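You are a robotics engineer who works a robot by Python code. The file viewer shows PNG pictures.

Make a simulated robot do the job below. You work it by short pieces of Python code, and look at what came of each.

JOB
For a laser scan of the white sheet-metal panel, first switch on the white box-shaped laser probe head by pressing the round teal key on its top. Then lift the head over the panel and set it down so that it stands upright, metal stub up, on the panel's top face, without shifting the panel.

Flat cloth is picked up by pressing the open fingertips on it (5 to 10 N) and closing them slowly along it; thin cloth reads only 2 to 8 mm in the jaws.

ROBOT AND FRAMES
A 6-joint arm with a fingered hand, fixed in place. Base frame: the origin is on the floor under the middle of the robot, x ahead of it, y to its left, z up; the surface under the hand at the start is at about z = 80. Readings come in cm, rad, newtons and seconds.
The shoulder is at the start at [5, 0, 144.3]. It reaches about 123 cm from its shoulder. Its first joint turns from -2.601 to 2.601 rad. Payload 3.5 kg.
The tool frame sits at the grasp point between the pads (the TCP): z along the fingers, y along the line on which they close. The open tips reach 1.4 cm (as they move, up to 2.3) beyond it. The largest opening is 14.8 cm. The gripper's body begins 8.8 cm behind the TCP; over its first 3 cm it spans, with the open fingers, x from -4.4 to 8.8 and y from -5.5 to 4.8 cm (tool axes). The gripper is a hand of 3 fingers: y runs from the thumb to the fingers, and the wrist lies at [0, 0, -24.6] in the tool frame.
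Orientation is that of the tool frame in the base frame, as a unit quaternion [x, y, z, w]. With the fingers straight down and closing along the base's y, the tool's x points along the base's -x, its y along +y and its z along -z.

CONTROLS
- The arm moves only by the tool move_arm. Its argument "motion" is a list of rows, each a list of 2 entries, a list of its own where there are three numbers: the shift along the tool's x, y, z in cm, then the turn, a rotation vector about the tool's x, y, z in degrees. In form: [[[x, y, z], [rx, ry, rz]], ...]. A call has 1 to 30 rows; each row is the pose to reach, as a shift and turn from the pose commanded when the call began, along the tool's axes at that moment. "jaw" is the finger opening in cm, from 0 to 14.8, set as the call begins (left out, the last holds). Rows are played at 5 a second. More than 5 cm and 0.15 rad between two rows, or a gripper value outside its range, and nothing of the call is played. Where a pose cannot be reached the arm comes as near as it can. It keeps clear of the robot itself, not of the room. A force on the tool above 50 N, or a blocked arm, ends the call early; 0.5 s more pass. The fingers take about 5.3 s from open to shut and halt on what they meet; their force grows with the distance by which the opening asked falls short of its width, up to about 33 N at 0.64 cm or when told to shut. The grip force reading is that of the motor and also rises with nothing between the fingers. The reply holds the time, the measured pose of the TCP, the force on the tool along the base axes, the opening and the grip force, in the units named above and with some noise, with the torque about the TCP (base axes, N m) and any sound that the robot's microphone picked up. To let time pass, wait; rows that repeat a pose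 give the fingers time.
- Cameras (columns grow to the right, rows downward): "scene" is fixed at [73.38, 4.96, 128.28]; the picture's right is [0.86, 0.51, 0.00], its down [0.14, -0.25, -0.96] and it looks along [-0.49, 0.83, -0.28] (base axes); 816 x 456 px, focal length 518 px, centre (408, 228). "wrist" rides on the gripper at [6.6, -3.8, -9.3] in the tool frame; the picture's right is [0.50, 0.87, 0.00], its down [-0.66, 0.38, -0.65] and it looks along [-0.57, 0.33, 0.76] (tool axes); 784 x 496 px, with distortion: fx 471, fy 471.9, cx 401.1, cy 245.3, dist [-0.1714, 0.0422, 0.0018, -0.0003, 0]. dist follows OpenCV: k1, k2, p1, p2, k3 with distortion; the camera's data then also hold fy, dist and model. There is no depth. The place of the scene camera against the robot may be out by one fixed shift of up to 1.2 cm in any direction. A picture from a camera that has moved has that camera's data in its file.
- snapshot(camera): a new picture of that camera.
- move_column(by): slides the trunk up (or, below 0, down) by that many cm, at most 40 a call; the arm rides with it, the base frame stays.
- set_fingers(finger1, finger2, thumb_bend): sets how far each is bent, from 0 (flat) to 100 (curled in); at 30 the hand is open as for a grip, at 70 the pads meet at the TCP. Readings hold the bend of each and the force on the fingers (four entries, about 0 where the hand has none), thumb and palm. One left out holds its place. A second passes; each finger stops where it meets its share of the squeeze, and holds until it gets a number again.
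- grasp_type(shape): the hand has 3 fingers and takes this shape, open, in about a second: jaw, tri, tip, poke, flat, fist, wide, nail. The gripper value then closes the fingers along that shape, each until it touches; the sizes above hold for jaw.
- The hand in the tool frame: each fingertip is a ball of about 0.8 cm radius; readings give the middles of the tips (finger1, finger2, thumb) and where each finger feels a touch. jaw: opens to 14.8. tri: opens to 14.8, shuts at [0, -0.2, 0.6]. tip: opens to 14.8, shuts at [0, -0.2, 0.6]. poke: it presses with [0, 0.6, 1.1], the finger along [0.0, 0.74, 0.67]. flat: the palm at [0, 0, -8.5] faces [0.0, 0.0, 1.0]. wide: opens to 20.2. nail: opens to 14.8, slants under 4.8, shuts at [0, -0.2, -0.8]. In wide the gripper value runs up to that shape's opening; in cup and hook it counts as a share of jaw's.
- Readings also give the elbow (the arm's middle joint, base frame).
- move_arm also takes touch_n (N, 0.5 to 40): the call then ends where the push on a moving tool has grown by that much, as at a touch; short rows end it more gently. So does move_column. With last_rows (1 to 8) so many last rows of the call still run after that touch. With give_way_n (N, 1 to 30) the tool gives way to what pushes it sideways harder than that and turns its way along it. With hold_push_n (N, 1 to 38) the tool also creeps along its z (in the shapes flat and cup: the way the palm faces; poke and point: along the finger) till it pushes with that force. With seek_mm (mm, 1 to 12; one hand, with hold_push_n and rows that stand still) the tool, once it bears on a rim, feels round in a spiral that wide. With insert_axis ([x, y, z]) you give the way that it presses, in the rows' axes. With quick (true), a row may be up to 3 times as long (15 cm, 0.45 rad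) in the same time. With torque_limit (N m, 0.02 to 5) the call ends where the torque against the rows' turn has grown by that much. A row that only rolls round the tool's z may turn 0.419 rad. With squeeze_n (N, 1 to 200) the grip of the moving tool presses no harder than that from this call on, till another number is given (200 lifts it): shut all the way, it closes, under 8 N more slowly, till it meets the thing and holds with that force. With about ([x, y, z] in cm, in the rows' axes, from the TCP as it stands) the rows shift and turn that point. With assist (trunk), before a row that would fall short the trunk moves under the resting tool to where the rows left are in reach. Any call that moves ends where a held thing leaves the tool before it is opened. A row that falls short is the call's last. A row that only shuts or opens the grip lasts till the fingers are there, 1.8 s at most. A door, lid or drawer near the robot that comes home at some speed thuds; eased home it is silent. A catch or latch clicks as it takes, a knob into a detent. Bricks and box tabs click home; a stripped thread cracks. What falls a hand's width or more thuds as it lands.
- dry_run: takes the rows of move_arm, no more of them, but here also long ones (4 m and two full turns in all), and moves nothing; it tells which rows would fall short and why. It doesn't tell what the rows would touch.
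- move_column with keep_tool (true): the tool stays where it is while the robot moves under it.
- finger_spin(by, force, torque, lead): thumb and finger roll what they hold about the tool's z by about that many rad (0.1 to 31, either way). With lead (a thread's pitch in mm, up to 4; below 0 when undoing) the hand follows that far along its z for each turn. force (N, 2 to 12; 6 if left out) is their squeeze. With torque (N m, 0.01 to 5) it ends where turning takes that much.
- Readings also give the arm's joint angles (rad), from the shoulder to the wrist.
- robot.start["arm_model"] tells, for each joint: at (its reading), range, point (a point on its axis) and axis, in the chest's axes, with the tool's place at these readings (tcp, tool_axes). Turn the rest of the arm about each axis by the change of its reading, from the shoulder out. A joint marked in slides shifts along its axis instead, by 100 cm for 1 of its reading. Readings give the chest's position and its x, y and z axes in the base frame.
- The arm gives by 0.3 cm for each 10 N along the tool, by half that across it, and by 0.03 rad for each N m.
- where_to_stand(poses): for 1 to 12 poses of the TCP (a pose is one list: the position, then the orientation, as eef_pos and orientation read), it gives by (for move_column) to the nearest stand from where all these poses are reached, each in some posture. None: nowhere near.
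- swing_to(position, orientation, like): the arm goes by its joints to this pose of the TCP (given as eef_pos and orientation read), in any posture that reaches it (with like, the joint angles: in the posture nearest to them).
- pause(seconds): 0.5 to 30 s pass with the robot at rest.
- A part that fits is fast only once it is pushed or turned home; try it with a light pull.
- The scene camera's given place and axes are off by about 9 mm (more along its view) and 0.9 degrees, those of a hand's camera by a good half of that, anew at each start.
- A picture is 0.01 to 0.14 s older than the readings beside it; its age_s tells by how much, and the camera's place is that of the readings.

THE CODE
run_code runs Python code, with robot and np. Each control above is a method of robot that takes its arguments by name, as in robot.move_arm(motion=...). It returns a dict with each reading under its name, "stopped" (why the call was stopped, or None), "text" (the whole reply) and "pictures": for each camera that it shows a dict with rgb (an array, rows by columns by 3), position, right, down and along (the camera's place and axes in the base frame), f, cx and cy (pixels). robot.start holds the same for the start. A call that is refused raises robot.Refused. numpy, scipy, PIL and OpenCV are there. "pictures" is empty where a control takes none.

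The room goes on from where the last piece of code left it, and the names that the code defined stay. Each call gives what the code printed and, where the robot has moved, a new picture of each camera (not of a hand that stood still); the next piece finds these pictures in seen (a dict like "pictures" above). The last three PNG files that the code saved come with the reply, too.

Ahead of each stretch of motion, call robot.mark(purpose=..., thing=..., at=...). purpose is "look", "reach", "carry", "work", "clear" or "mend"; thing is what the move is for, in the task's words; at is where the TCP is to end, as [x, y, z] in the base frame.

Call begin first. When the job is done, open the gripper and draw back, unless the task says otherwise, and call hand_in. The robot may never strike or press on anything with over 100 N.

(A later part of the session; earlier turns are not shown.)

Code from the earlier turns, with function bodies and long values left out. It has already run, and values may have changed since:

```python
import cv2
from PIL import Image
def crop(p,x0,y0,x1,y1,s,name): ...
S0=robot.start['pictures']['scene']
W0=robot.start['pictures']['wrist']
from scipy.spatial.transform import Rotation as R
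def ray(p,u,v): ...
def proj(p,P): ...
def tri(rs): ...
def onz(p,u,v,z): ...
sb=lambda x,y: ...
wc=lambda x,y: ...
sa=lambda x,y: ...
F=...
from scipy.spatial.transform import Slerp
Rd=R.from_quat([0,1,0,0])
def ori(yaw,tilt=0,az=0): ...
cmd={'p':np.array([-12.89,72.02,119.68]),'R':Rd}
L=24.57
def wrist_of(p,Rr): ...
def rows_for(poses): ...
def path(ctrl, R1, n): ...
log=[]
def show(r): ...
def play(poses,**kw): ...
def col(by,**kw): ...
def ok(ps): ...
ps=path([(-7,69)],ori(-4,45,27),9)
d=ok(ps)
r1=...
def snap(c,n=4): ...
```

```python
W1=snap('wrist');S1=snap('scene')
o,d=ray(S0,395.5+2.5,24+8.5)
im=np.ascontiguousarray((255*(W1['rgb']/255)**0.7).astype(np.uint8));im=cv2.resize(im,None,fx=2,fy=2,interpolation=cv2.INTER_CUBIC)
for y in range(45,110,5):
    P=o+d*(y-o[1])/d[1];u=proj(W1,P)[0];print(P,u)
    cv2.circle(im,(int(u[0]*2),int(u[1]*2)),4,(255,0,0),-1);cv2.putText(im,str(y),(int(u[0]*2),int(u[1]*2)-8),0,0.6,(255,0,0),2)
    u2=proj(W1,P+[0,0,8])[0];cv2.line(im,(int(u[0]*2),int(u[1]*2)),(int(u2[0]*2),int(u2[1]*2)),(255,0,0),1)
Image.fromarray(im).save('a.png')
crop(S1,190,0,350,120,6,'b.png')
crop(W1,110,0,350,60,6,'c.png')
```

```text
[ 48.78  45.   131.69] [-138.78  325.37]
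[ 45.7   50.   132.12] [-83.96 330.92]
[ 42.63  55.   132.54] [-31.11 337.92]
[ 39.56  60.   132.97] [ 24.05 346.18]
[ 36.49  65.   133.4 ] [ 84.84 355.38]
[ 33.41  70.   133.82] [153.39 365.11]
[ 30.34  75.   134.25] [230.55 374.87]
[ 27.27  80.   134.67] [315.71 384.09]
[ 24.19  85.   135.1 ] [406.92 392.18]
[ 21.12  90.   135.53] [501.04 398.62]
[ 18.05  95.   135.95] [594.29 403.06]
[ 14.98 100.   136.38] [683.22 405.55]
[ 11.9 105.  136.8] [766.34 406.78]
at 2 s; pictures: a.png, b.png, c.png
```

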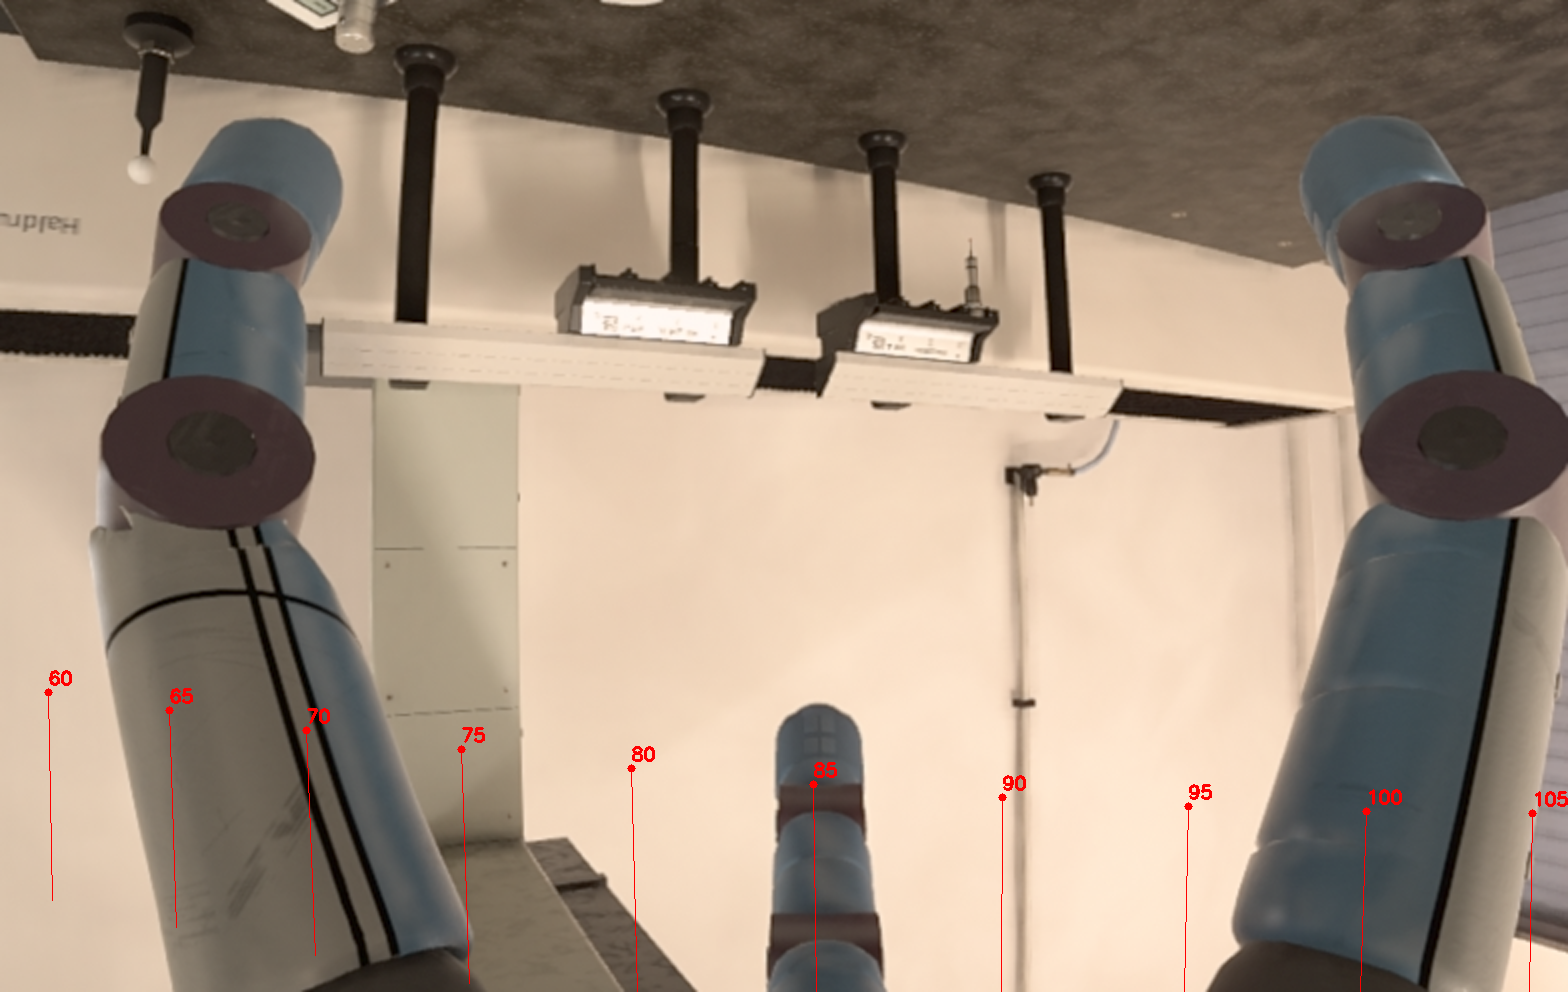

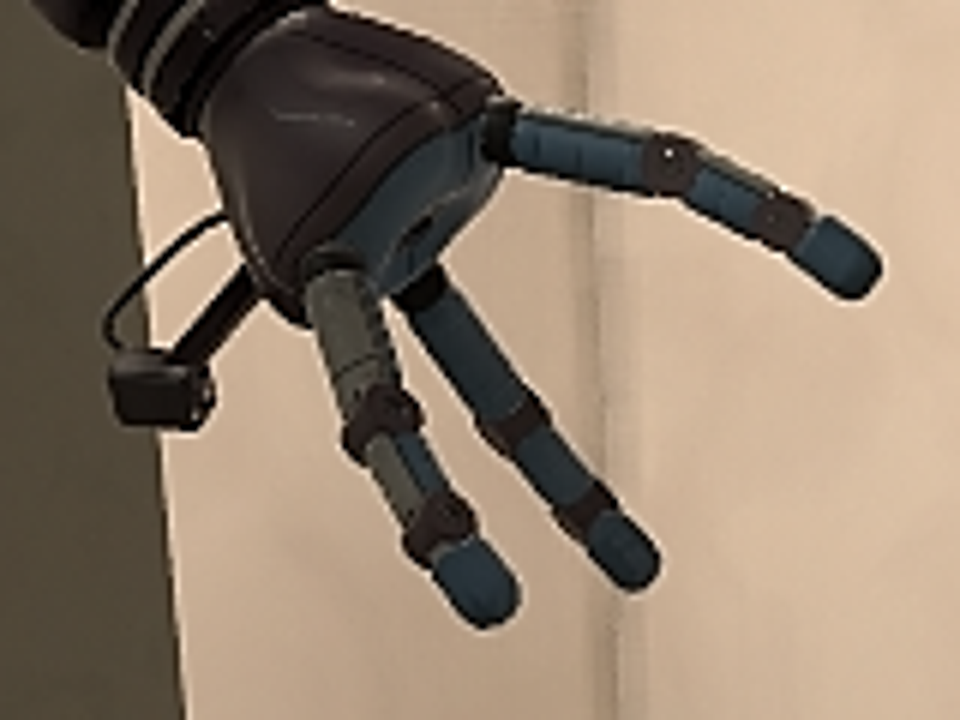

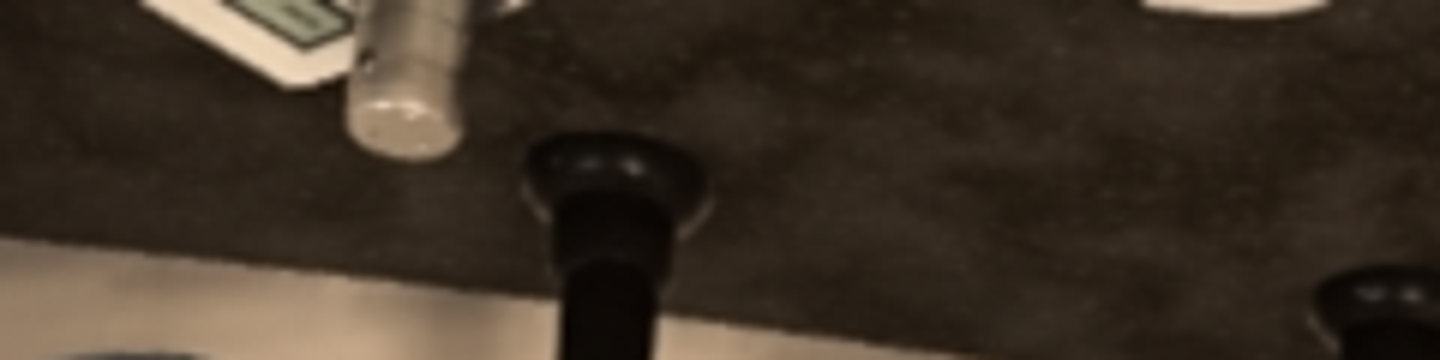

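```python
g=dict(W1);g['rgb']=255*(W1['rgb']/255)**0.6
crop(g,720,380,784,496,9,'a.png')
from scipy.optimize import least_squares
def corr(p,x):
    q=dict(p);M=np.stack([p['right'],p['down'],p['along']],1)
    q['position']=p['position']+M@x[:3];M2=M@R.from_rotvec(x[3:6]).as_matrix()
    q['right'],q['down'],q['along']=M2.T;return q
def tipsof(r): return R.from_quat(r['orientation']).apply(r['fingertips'])+r['eef_pos']
known=[] # (cam, pic, P, uv, sigma)
for P,uv in zip(tipsof(robot.start),[(190.8,112.3),(240.3,116.2),(158.2,118.7)]): known.append((0,S0,P,uv,0.8))
for P,uv in zip(tipsof(r1),[(631,562),(851,269),(487,595)]): known.append((0,S0,P,(190+uv[0]/6-.5,uv[1]/6-.5),0.8))
for P,uv in zip(tipsof(robot.start),[(686.3,92.5),(409.3,372.5),(134,93.3)]): known.append((1,W0,P,uv,4))
obs={k:[(0,S0,sb(*a)),(1,W0,wc(*b))] for k,(a,b) in F.items() if k not in('end',)}
obs['stub']=[(0,S0,sa(490,143)),(1,W1,(110+405/6-.5,130/6-.5))]
def bundle():
    names=list(obs);X0=[tri([ray(p,*uv) for c,p,uv in obs[k]])[0] for k in names]
    def f(v):
        cs=[v[:6],v[6:12]];e=[v[:3]/[.7,.7,1.0],v[3:6]/0.012,v[6:9]/[.3,.3,.7],v[9:12]/0.007]
        for c,p,P,uv,s in known: e.append((proj(corr(p,cs[c]),P)[0]-uv)/s)
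        for i,k in enumerate(names):
            for c,p,uv in obs[k]: e.append((proj(corr(p,cs[c]),v[12+3*i:15+3*i])[0]-uv)/(0.6 if c==0 else 1.2))
        return np.concatenate(e)
    s=least_squares(f,np.concatenate([np.zeros(12),np.ravel(X0)]),loss='soft_l1',x_scale='jac')
    print('cost',s.cost,'scene',s.x[:3],np.degrees(s.x[3:6]),'wrist',s.x[6:9],np.degrees(s.x[9:12]))
    X={k:s.x[12+3*i:15+3*i] for i,k in enumerate(names)};cs=[s.x[:6],s.x[6:12]]
    for k in names: print(k,X[k],[round(float(np.linalg.norm(proj(corr(p,cs[c]),X[k])[0]-uv)),1) for c,p,uv in obs[k]])
    print([ (proj(corr(p,cs[c]),P)[0]-uv).round(1).tolist() for c,p,P,uv,s_ in known])
    return cs,X
cs,X=bundle()
Sc=corr(S0,cs[0]);Wc=corr(W0,cs[1])
print('posts',onz(Sc,*sb(447,730),82.5),onz(Sc,*sb(607,325),82.5),onz(Wc,*wc(880,160),82.5))
print('head bottom',onz(Sc,*sa(385,845),80),onz(Sc,*sa(180,600),80))
for z in (87,88,89):
    print(z,[onz(Sc,*sa(*q),z) for q in [(345,225),(175,215),(545,610),(835,555),(470,360)]])
```

```text
cost 8.350869540099618 scene [ 0.1  -0.62  0.06] [-0.84  0.3  -0.89] wrist [-0.49 -0.03 -1.42] [-0.77 -0.04  0.12]
H1 [13.17 81.87 98.82] [0.0, 0.1]
H2 [13.15 88.4  98.96] [0.1, 0.1]
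H3 [10.76 93.73 99.06] [0.2, 0.4]
sq1 [11.01 90.31 98.98] [0.0, 0.0]
sq2 [14.74 90.82 99.03] [0.1, 0.2]
H4 [ 7.61 98.72 99.5 ] [0.2, 0.3]
H5 [ 11.95 100.06  99.46] [0.0, 0.1]
H6 [  5.73 106.89  99.51] [0.0, 0.0]
H7 [  4.74 112.41  99.84] [0.2, 0.4]
pc1 [20.28 65.24 82.14] [0.3, 1.2]
pc2 [35.46 65.13 82.26] [0.0, 0.1]
pc3 [ 5.34 90.21 82.13] [0.1, 0.2]
sidehole [30.42 74.42 95.68] [0.1, 0.2]
tab [29.49 71.86 91.42] [0.2, 0.7]
stub [60.01 68.92 94.19] [0.0, 0.2]
[[0.2, 0.4], [-0.5, 0.5], [0.2, 0.1], [0.7, -0.5], [-0.3, -0.3], [-0.0, -1.1], [-1.5, -1.1], [0.8, -1.8], [-0.5, 0.4]]
posts [30.04 77.79 82.5 ] [  8.4  136.32  82.5 ] [  5.27 100.49  82.5 ]
head bottom [60.13 66.25 80.  ] [54.08 71.56 80.  ]
87 [array([55.47, 76.79, 87.  ]), array([52.12, 75.19, 87.  ]), array([62.73, 65.35, 87.  ]), array([67.03, 69.97, 87.  ]), array([59.28, 72.92, 87.  ])]
88 [array([55.89, 75.08, 88.  ]), array([52.62, 73.52, 88.  ]), array([62.98, 63.91, 88.  ]), array([67.18, 68.43, 88.  ]), array([59.62, 71.3 , 88.  ])]
89 [array([56.32, 73.37, 89.  ]), array([53.13, 71.85, 89.  ]), array([63.23, 62.48, 89.  ]), array([67.33, 66.88, 89.  ]), array([59.96, 69.68, 89.  ])]
at 2 s; pictures: a.png
```

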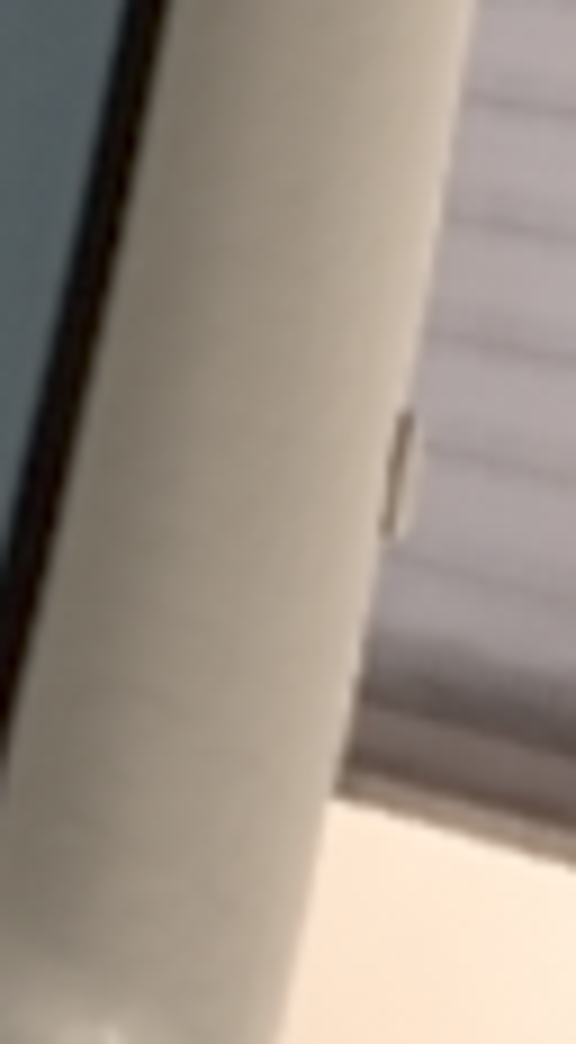

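```python
robot.mark(purpose='reach',thing='round teal key on the probe head',at=[56.3,73.3,92])
r2=robot.grasp_type(shape='poke');print(r2['text'])
W2=snap('wrist');S2=snap('scene')
crop(S2,190,0,350,120,6,'b.png')
o,d=ray(Sc,395.2,23.5)
for y in range(55,115,5):
    P=o+d*(y-o[1])/d[1];print(P,proj(corr(W2,cs[1]),P)[0])
```

```text
time: 4.0
eef_pos: [8.49, 76.87, 126.94]
orientation: [0.032, 0.923, 0.187, 0.335]
contact_force: [-0.2, -0.3, 0.1]
moment: [-0.03, 0.01, 0.0]
gripper_width: 0.01
grasp_force: 0.0
shape: poke
bend: [78.0, 78.0, 94.0]
finger forces: [0.1, 0.0, 0.0, 0.0, 0.1, 0.0]
fingertips: [[1.55, 0.79, -3.02], [-1.5, 0.93, -2.94], [-0.03, 0.49, 0.55]]
joint angles: [-1.744, 0.0, 0.124, 0.136, -0.763, -1.36, 0.326]
elbow: [-5.04, 59.17, 144.21]
trunk travel left (down, up): [-95.8, 1.2]
chest position: [-0.07, 0.05, 144.22]
chest axes: [[1.0, 0.0, 0.0001], [0.0, 1.0, -0.0002], [-0.0001, 0.0002, 1.0]]
[ 42.36  55.   133.12] [-11.72 336.19]
[ 39.25  60.   133.54] [ 42.28 344.24]
[ 36.14  65.   133.97] [102.32 353.05]
[ 33.03  70.   134.4 ] [169.98 362.25]
[ 29.92  75.   134.83] [245.74 371.42]
[ 26.81  80.   135.25] [328.89 380.05]
[ 23.7   85.   135.68] [417.51 387.62]
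[ 20.58  90.   136.11] [508.7  393.69]
[ 17.47  95.   136.54] [599.   397.95]
[ 14.36 100.   136.96] [685.3  400.43]
[ 11.25 105.   137.39] [766.23 401.77]
[  8.14 110.   137.82] [844.64 403.53]
at 4 s; pictures: scene, wrist, b.png
```

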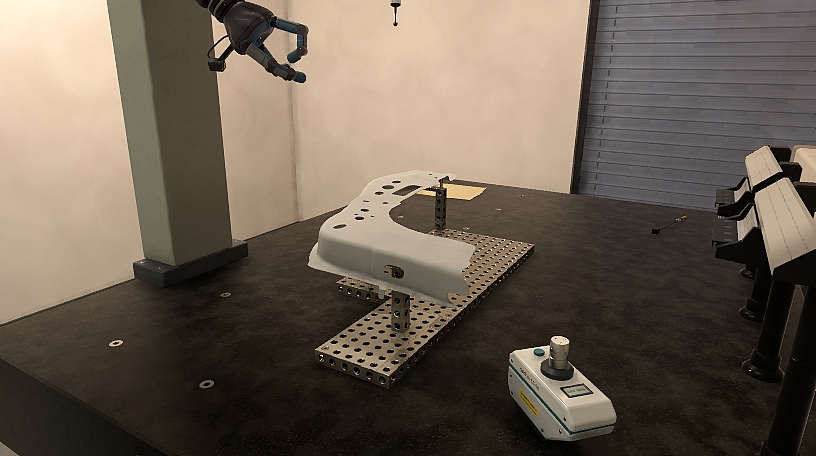

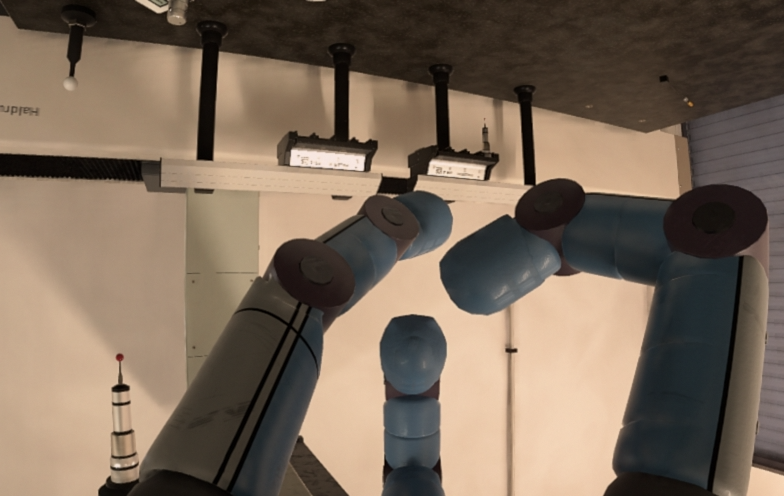

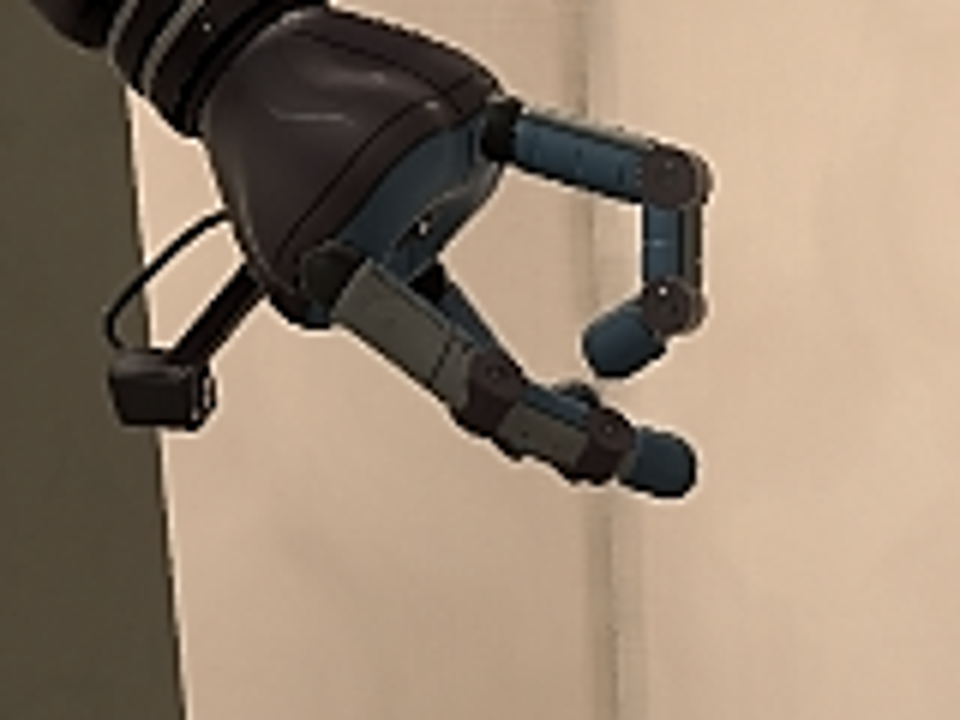

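```python
sty=tri([ray(Sc,395.2,23.5),ray(corr(W2,cs[1]),119.5,357)]);print(sty)
robot.mark(purpose='reach',thing='round teal key on the probe head',at=[56.1,72.8,98.7])
r3=col(-21)
S3=snap('scene');W3=snap('wrist')
crop(S3,0,0,420,240,3.5,'a.png')
crop(W3,60,0,560,220,3,'b.png')
```

```text
(array([ 35.3 ,  66.33, 134.14]), [0.05, 0.05])
time: 6.9
eef_pos: [8.53, 76.82, 105.93]
orientation: [0.032, 0.923, 0.187, 0.335]
contact_force: [-0.2, -0.2, -0.4]
moment: [0.02, 0.05, 0.0]
gripper_width: 0.01
grasp_force: 0.0
shape: poke
bend: [78.0, 78.0, 90.0]
finger forces: [0.0, 0.1, 0.1, 0.0, 0.0, 0.0]
fingertips: [[1.65, 0.84, -3.15], [-1.6, 0.97, -3.15], [0.04, 0.02, 0.62]]
joint angles: [-1.744, 0.0, 0.124, 0.136, -0.763, -1.36, 0.326]
elbow: [-5.38, 59.29, 123.04]
trunk travel left (down, up): [-74.8, 22.2]
chest position: [-0.1, 0.09, 123.34]
chest axes: [[1.0, 0.0, 0.0], [0.0, 1.0, -0.0001], [0.0, 0.0001, 1.0]]
at 7 s; pictures: scene, wrist, a.png, b.png
```

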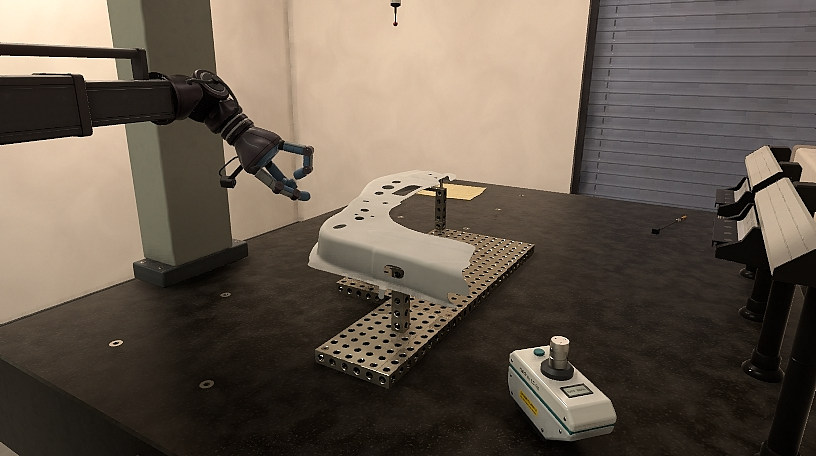

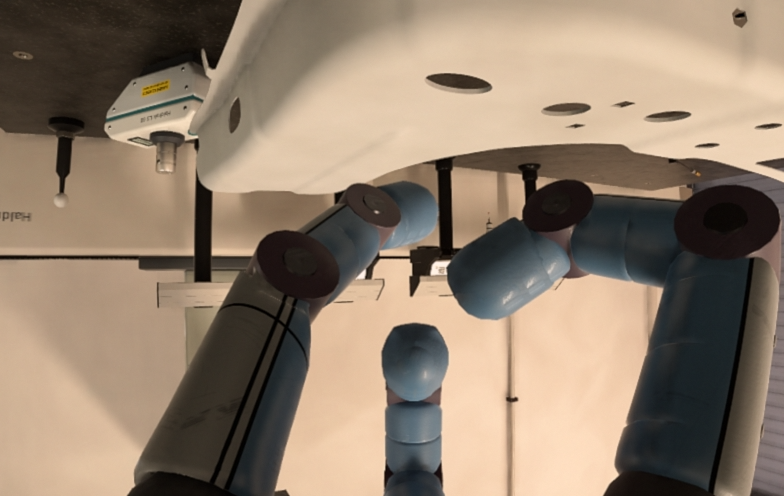

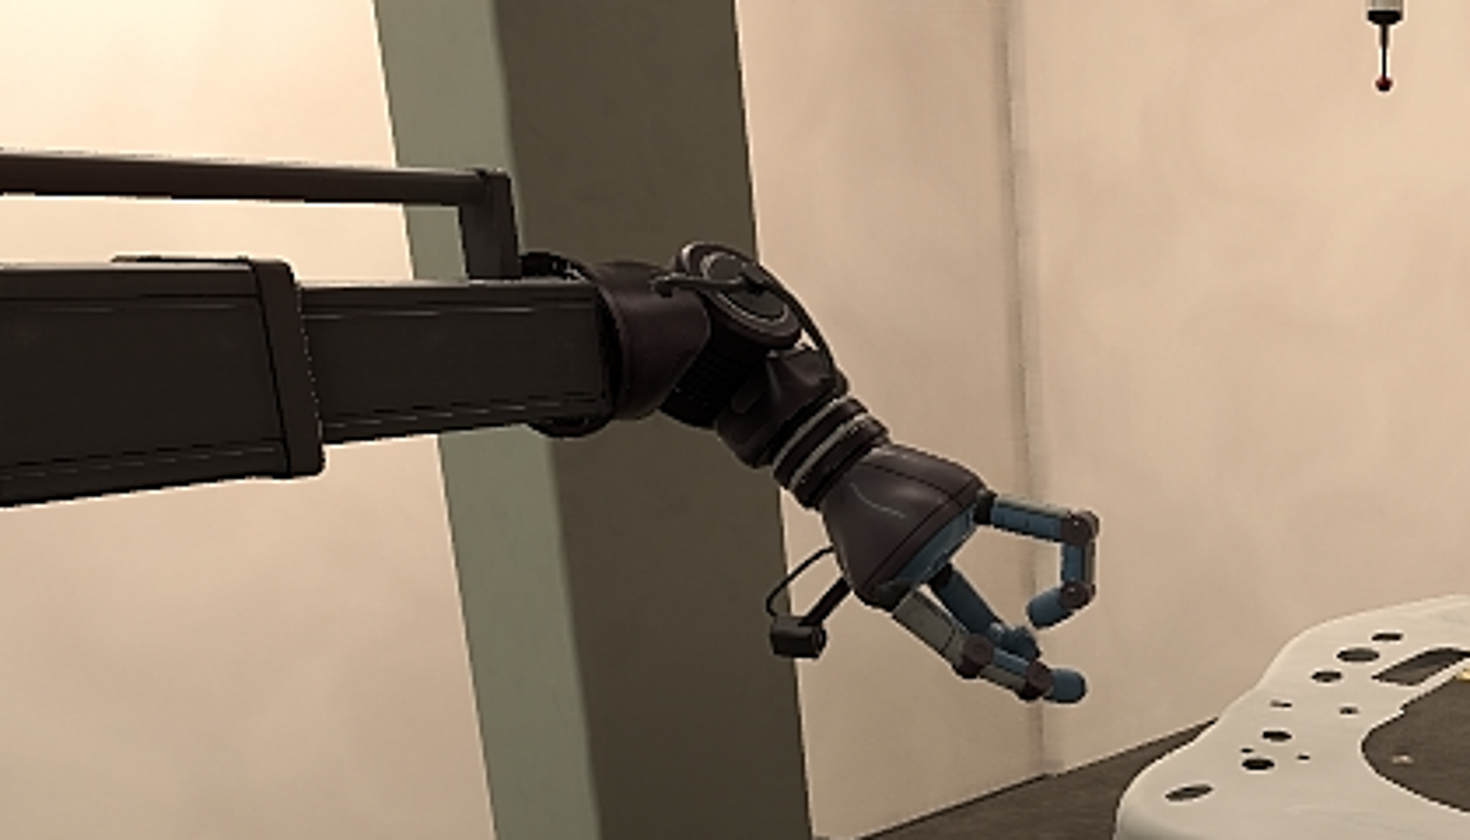

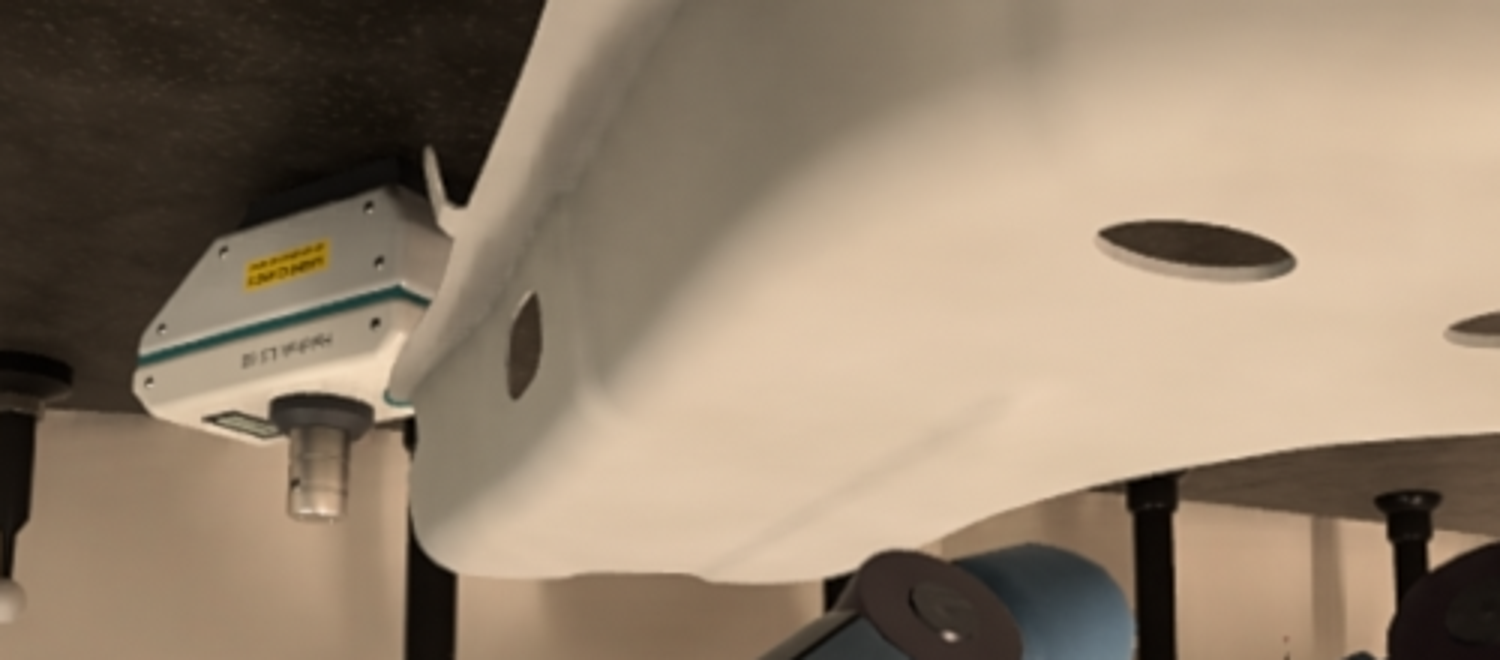

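```python
w3=lambda x,y:(60+x/3-.5,y/3-.5)
obs['sty']=[(0,S0,(395.2,23.5)),(1,W2,(119.5,357))]
obs['H1'].append((1,W3,w3(1196,254)));obs['H2'].append((1,W3,(566.5,110)));obs['H3'].append((1,W3,(667,117.3)))
obs['sq1'].append((1,W3,(623,104.5)));obs['sq2'].append((1,W3,(575,126)));obs['sidehole'].append((1,W3,w3(523,346)))
obs['stub'].append((1,W3,w3(318,515)))
for k,a,b in [('sc1',(153,282),(375,323)),('sc2',(147,389),(379,261)),('sc3',(154,511),(368,207)),('sc4',(366,770),(223,251)),('sc5',(492,778),(161,329)),('sc6',(526,691),(149,383)),('lab',(268,580),(288,265))]:
    obs[k]=[(0,S0,sa(*a)),(1,W3,w3(*b))]
cs,X=bundle();Sc=corr(S0,cs[0]);Wc=corr(W0,cs[1])
def onplane(p,u,v,P0,n):
    o,d=ray(p,u,v);return o+d*((P0-o)@n)/(d@n)
n=np.array([69,12,0.]);n/=np.linalg.norm(n)
for q in [(505,170),(10,150),(280,260),(320,470),(400,283)]:
    print(q,onplane(Sc,q[0]/3.5-.5,q[1]/3.5-.5,np.array([5,0,0.]),n))
```

```text
cost 12.495950869438623 scene [-0.29 -0.21 -0.25] [-0.61  0.58 -0.9 ] wrist [-0.46 -0.16 -1.45] [-1.07 -0.21  0.4 ]
H1 [13.37 81.75 98.9 ] [0.1, 0.6, 0.3]
H2 [13.33 88.34 99.08] [0.2, 0.4, 0.3]
H3 [10.99 93.65 99.23] [0.2, 0.9, 0.5]
sq1 [11.24 90.23 99.1 ] [0.1, 0.4, 0.2]
sq2 [14.98 90.71 99.15] [0.2, 0.5, 0.2]
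H4 [ 7.83 98.68 99.62] [0.2, 0.3]
H5 [ 12.2  100.01  99.59] [0.0, 0.0]
H6 [  5.99 106.87  99.67] [0.1, 0.1]
H7 [  5.03 112.39 100.02] [0.3, 0.5]
pc1 [20.41 65.14 82.15] [0.3, 1.3]
pc2 [35.62 64.92 82.29] [0.1, 0.4]
pc3 [ 5.55 90.21 82.24] [0.1, 0.2]
sidehole [30.64 74.12 95.74] [0.1, 1.1, 0.6]
tab [29.66 71.67 91.46] [0.1, 0.4]
stub [60.12 68.82 94.07] [0.1, 1.1, 0.7]
sty [ 35.33  66.16 134.13] [0.2, 0.6]
sc1 [53.19 70.74 87.79] [0.1, 0.2]
sc2 [53.25 70.76 85.22] [0.1, 0.2]
sc3 [53.81 70.19 82.76] [0.0, 0.1]
sc4 [60.09 64.3  82.78] [0.1, 0.5]
sc5 [62.88 61.67 85.54] [0.1, 0.6]
sc6 [63.35 61.25 87.84] [0.1, 0.4]
lab [57.16 67.12 84.2 ] [0.1, 0.2]
[[-0.1, 0.6], [-0.6, 0.7], [0.3, 0.0], [0.5, -0.1], [-0.3, 0.2], [0.2, -1.1], [-1.9, -0.1], [1.9, -1.7], [-0.7, 4.6]]
(505, 170) [ -4.98  57.38 130.82]
(10, 150) [ -1.4   36.8  130.64]
(280, 260) [ -3.    45.99 127.03]
(320, 470) [ -3.04  46.25 118.85]
(400, 283) [ -3.91  51.23 126.09]
at 7 s; pictures: none, as the robot has not moved
```

```python
u_h=X['sc6']-X['sc1'];u_h[2]=0;u_h/=np.linalg.norm(u_h);n_h=np.array([-u_h[1],u_h[0],0])
key=onplane(Sc,*sa(345,221),X['stub'],n_h);print('key',key,u_h)
ps=path([(14,57),(42,57),key[:2]],ori(-16),24)
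for p,_ in ps[::2]: print(p)
d=ok(ps);print(d)
if d=='ok':
    robot.mark(purpose='reach',thing='round teal key on the probe head',at=ps[-1][0].round(1).tolist())
    r4=play(ps)
    S4=snap('scene');W4=snap('wrist')
    crop(S4,470,220,650,456,4.5,'a.png')
    crop(W4,200,0,600,260,3.5,'b.png')
```

```text
key [56.75 71.97 89.74] [ 0.73 -0.68  0.  ]
[  8.7   76.7  105.87]
[ 10.47  75.27 105.42]
[ 13.97  72.72 104.58]
[ 19.05  69.66 103.48]
[ 25.36  66.78 102.27]
[ 32.32  64.74 101.12]
[ 39.22  63.97 100.16]
[45.35 64.58 99.45]
[50.21 66.3  99.02]
[53.63 68.54 98.81]
[55.69 70.59 98.74]
[56.63 71.8  98.73]
ok
{'stopped': None, 'time': 12.1, 'eef_pos': [56.74, 71.88, 98.78], 'orientation': [0.14, 0.99, -0.003, -0.001], 'contact_force': [-0.2, 0.1, -0.2], 'moment': [0.0, -0.02, 0.01], 'gripper_width': 0.01, 'grasp_force': 0.0, 'finger forces': [0.0, 0.1, 0.0, 0.0, 0.0, 0.0], 'fingertips': [[1.65, 0.84, -3.15], [-1.6, 0.97, -3.15], [0.04, 0.02, 0.62]]}
at 12 s; pictures: scene, wrist, a.png, b.png
```

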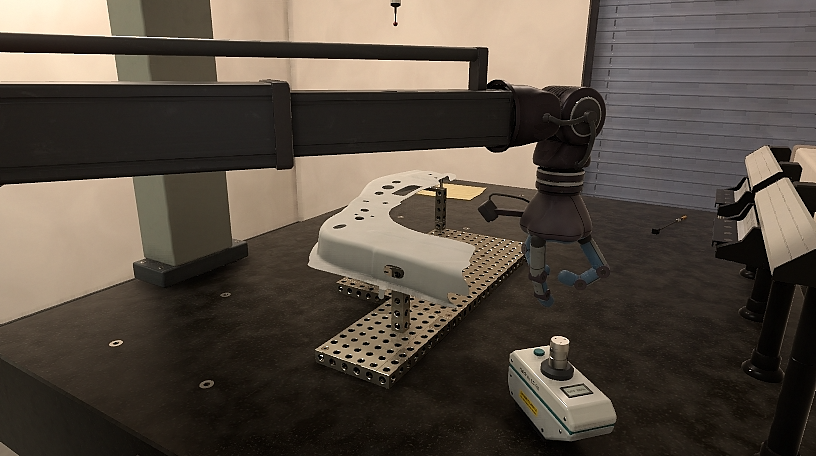

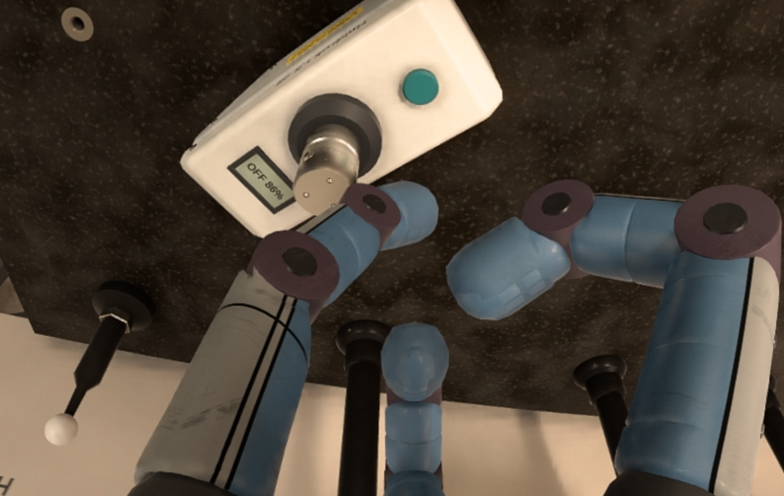

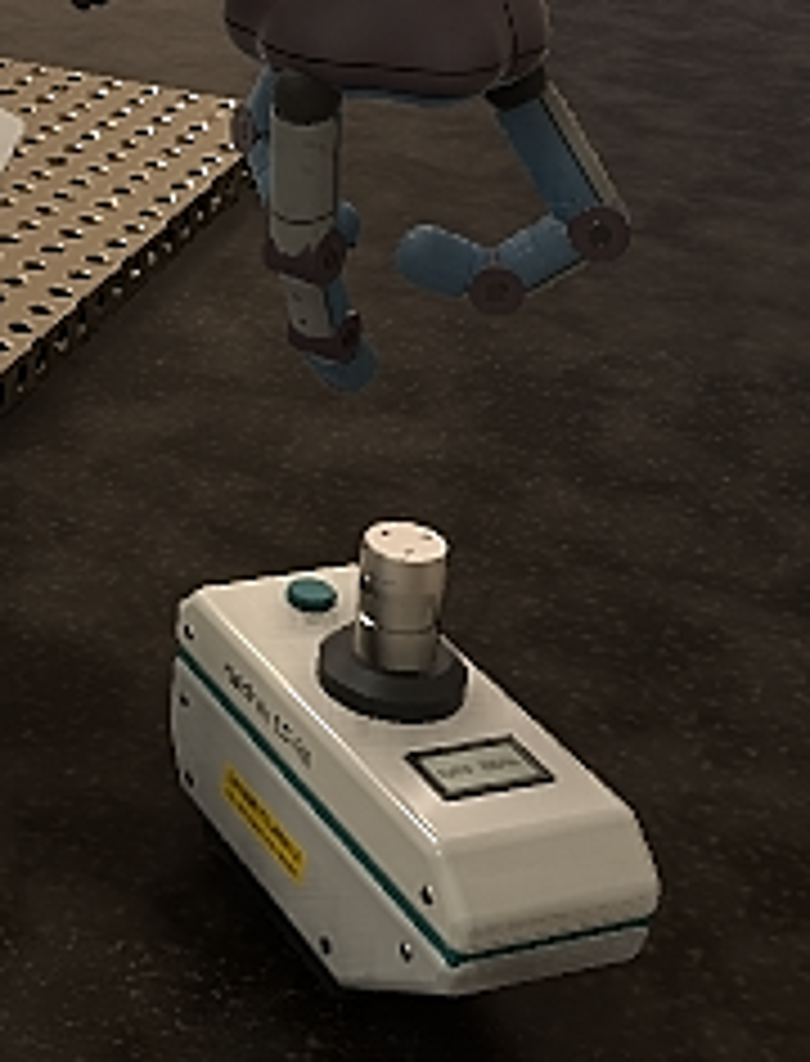

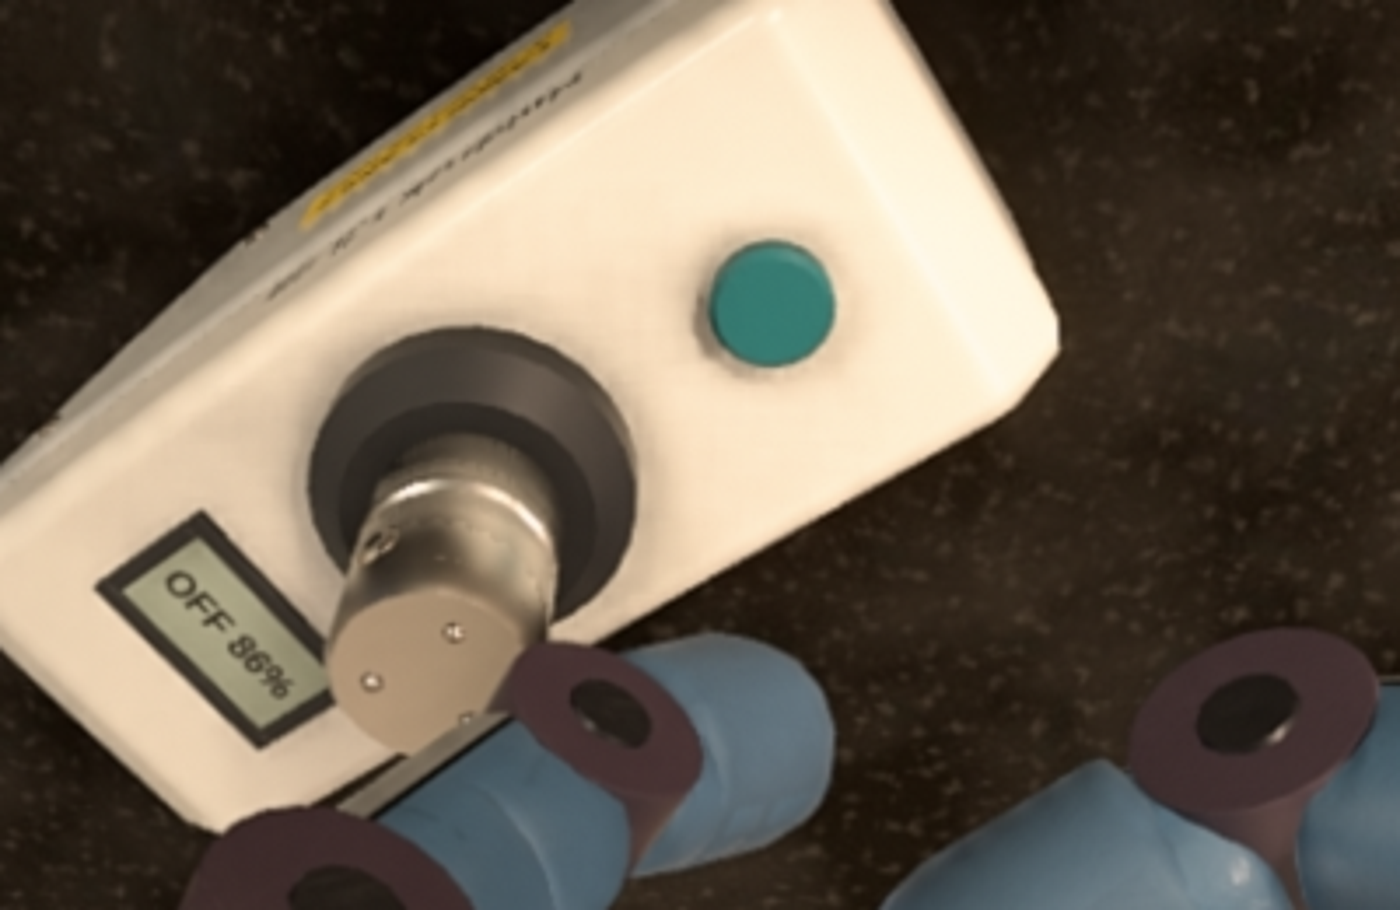

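```python
w4=lambda x,y:(200+x/3.5-.5,y/3.5-.5); s4=lambda x,y:(470+x/4.5-.5,220+y/4.5-.5)
for k,a,b in [('key',(345,220),(771,311)),('d1',(491,473),(203,511)),('d2',(553,545),(95,585)),('d3',(723,512),(260,749)),('b1',(459,129),(454,632)),('b2',(497,158),(372,681))]:
    obs[k]=[(0,S0,sa(*a)),(1,W4,w4(*b))]
obs['stub'].append((1,W4,w4(430,677)))
t4=tipsof(r4)
known+= [(0,S0,t4[2],s4(349,364),0.8),(0,S0,t4[1],s4(425,253),0.8),(1,W4,t4[2],w4(730,738),3),(1,W4,t4[1],(415,360),5),(1,W4,t4[0],(487,278),5)]
cs,X=bundle();Sc=corr(S0,cs[0]);Wc=corr(W0,cs[1])
print('thumb',t4[2],'cmd',cmd['p'])
W4c=corr(W4,cs[1])
def hc(P): v=P-X['stub'];return np.array([v@u_h,v@n_h,P[2]])
for q in [(775,10),(1000,385),(0,540),(200,825),(800,525),(1058,330),(500,185)]: print(q,hc(onz(W4c,*w4(*q),X['d1'][2])))
print('key r',hc(onz(W4c,*w4(709,311),X['key'][2])),hc(onz(W4c,*w4(833,311),X['key'][2])), 'stub edge',hc(onz(W4c,*w4(326,677),X['stub'][2])))
print('stub in tool',cmd['R'].inv().apply(X['stub']-cmd['p']))
```

```text
cost 22.840294282317373 scene [-0.79 -0.18  0.35] [-0.49  0.73 -0.8 ] wrist [-0.38  0.13 -1.6 ] [-0.75 -0.06  0.56]
H1 [13.14 81.81 99.09] [0.1, 1.0, 0.4]
H2 [13.09 88.4  99.26] [0.3, 0.3, 0.4]
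H3 [10.75 93.72 99.43] [0.3, 0.9, 0.6]
sq1 [11.   90.29 99.29] [0.2, 0.4, 0.3]
sq2 [14.73 90.77 99.32] [0.2, 0.5, 0.3]
H4 [ 7.63 98.74 99.81] [0.1, 0.2]
H5 [ 11.97 100.05  99.77] [0.0, 0.0]
H6 [  5.8  106.92  99.86] [0.0, 0.0]
H7 [  4.85 112.44 100.23] [0.2, 0.4]
pc1 [20.03 65.3  82.35] [0.3, 1.1]
pc2 [35.14 65.08 82.43] [0.1, 0.2]
pc3 [ 5.27 90.34 82.47] [0.0, 0.0]
sidehole [30.26 74.2  95.86] [0.1, 1.2, 0.6]
tab [29.26 71.79 91.59] [0.1, 0.5]
stub [59.54 69.04 94.03] [0.0, 1.2, 1.0, 0.2]
sty [ 34.91  66.31 134.09] [0.4, 1.1]
sc1 [52.64 70.9  87.83] [0.1, 0.2]
sc2 [52.7  70.92 85.27] [0.1, 0.2]
sc3 [53.25 70.36 82.81] [0.0, 0.0]
sc4 [59.49 64.5  82.79] [0.1, 0.4]
sc5 [62.27 61.9  85.52] [0.1, 0.5]
sc6 [62.74 61.48 87.81] [0.1, 0.2]
lab [56.58 67.31 84.22] [0.1, 0.3]
key [56.17 72.26 89.72] [0.1, 0.1]
d1 [60.93 65.42 89.29] [0.3, 0.5]
d2 [62.48 63.9  89.25] [0.1, 0.1]
d3 [64.92 66.49 89.28] [0.1, 0.1]
b1 [58.87 69.23 94.03] [0.2, 0.2]
b2 [59.76 68.42 94.03] [0.6, 0.6]
[[-0.5, 1.3], [-0.6, 1.3], [-0.2, 0.7], [0.9, 0.2], [0.5, 0.1], [0.8, -0.8], [-10.5, -7.1], [-0.9, -6.6], [-1.4, -1.0], [0.4, -1.1], [0.6, -0.0], [4.9, 5.1], [0.7, -0.0], [-1.6, 6.5]]
thumb [56.71 71.91 98.16] cmd [56.75 71.97 98.73]
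(775, 10) [-6.59 -2.91 89.29]
(1000, 385) [-6.55  2.71 89.29]
(0, 540) [ 6.24 -3.1  89.29]
(200, 825) [ 7.57  2.4  89.29]
(800, 525) [-3.25  3.08 89.29]
(1058, 330) [-7.55  2.42 89.29]
(500, 185) [-2.71 -2.99 89.29]
key r [-4.01 -0.36 89.72] [-5.3   0.48 89.72] stub edge [ 0.98 -0.66 94.03]
stub in tool [-3.49 -2.04  4.7 ]
at 12 s; pictures: none, as the robot has not moved
```

```python
tgt=cmd['p'][:2]+[-0.6,0.33]
robot.mark(purpose='reach',thing='round teal key on the probe head',at=[*tgt.round(2).tolist(),92.1])
play(path([tgt],cmd['R'],2))
r5=col(-6.7)
S5=snap('scene');W5=snap('wrist')
crop(S5,500,290,620,410,8,'a.png')
crop(W5,250,100,550,330,4,'b.png')
print(tipsof(r5))
```

```text
{'stopped': None, 'time': 13.0, 'eef_pos': [56.03, 72.19, 98.66], 'orientation': [0.14, 0.99, -0.003, -0.001], 'contact_force': [-0.4, 0.6, -0.3], 'moment': [-0.04, -0.01, 0.01], 'gripper_width': 0.01, 'grasp_force': 0.1, 'finger forces': [0.0, 0.0, 0.0, 0.1, 0.0, 0.1], 'fingertips': [[1.65, 0.84, -3.15], [-1.6, 0.97, -3.15], [0.04, 0.02, 0.62]]}
time: 14.3
eef_pos: [56.07, 72.3, 91.98]
orientation: [0.14, 0.99, -0.003, -0.001]
contact_force: [0.3, 0.7, -1.1]
moment: [-0.01, 0.03, -0.02]
gripper_width: 0.01
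grasp_force: 0.0
shape: poke
bend: [78.0, 78.0, 90.0]
finger forces: [0.0, 0.1, 0.0, 0.0, 0.0, 0.0]
fingertips: [[1.65, 0.84, -3.15], [-1.6, 0.97, -3.15], [0.04, 0.02, 0.62]]
joint angles: [-0.956, 0.0, 0.216, 0.229, 0.0, -1.576, -0.337]
elbow: [50.33, 64.25, 116.52]
trunk travel left (down, up): [-68.1, 28.9]
chest position: [-0.07, -0.15, 116.61]
chest axes: [[1.0, 0.0, 0.0], [0.0, 1.0, -0.0001], [0.0, 0.0001, 1.0]]
[[54.73 73.58 95.13]
 [57.89 72.81 95.12]
 [56.04 72.33 91.36]]
at 14 s; pictures: scene, wrist, a.png, b.png
```

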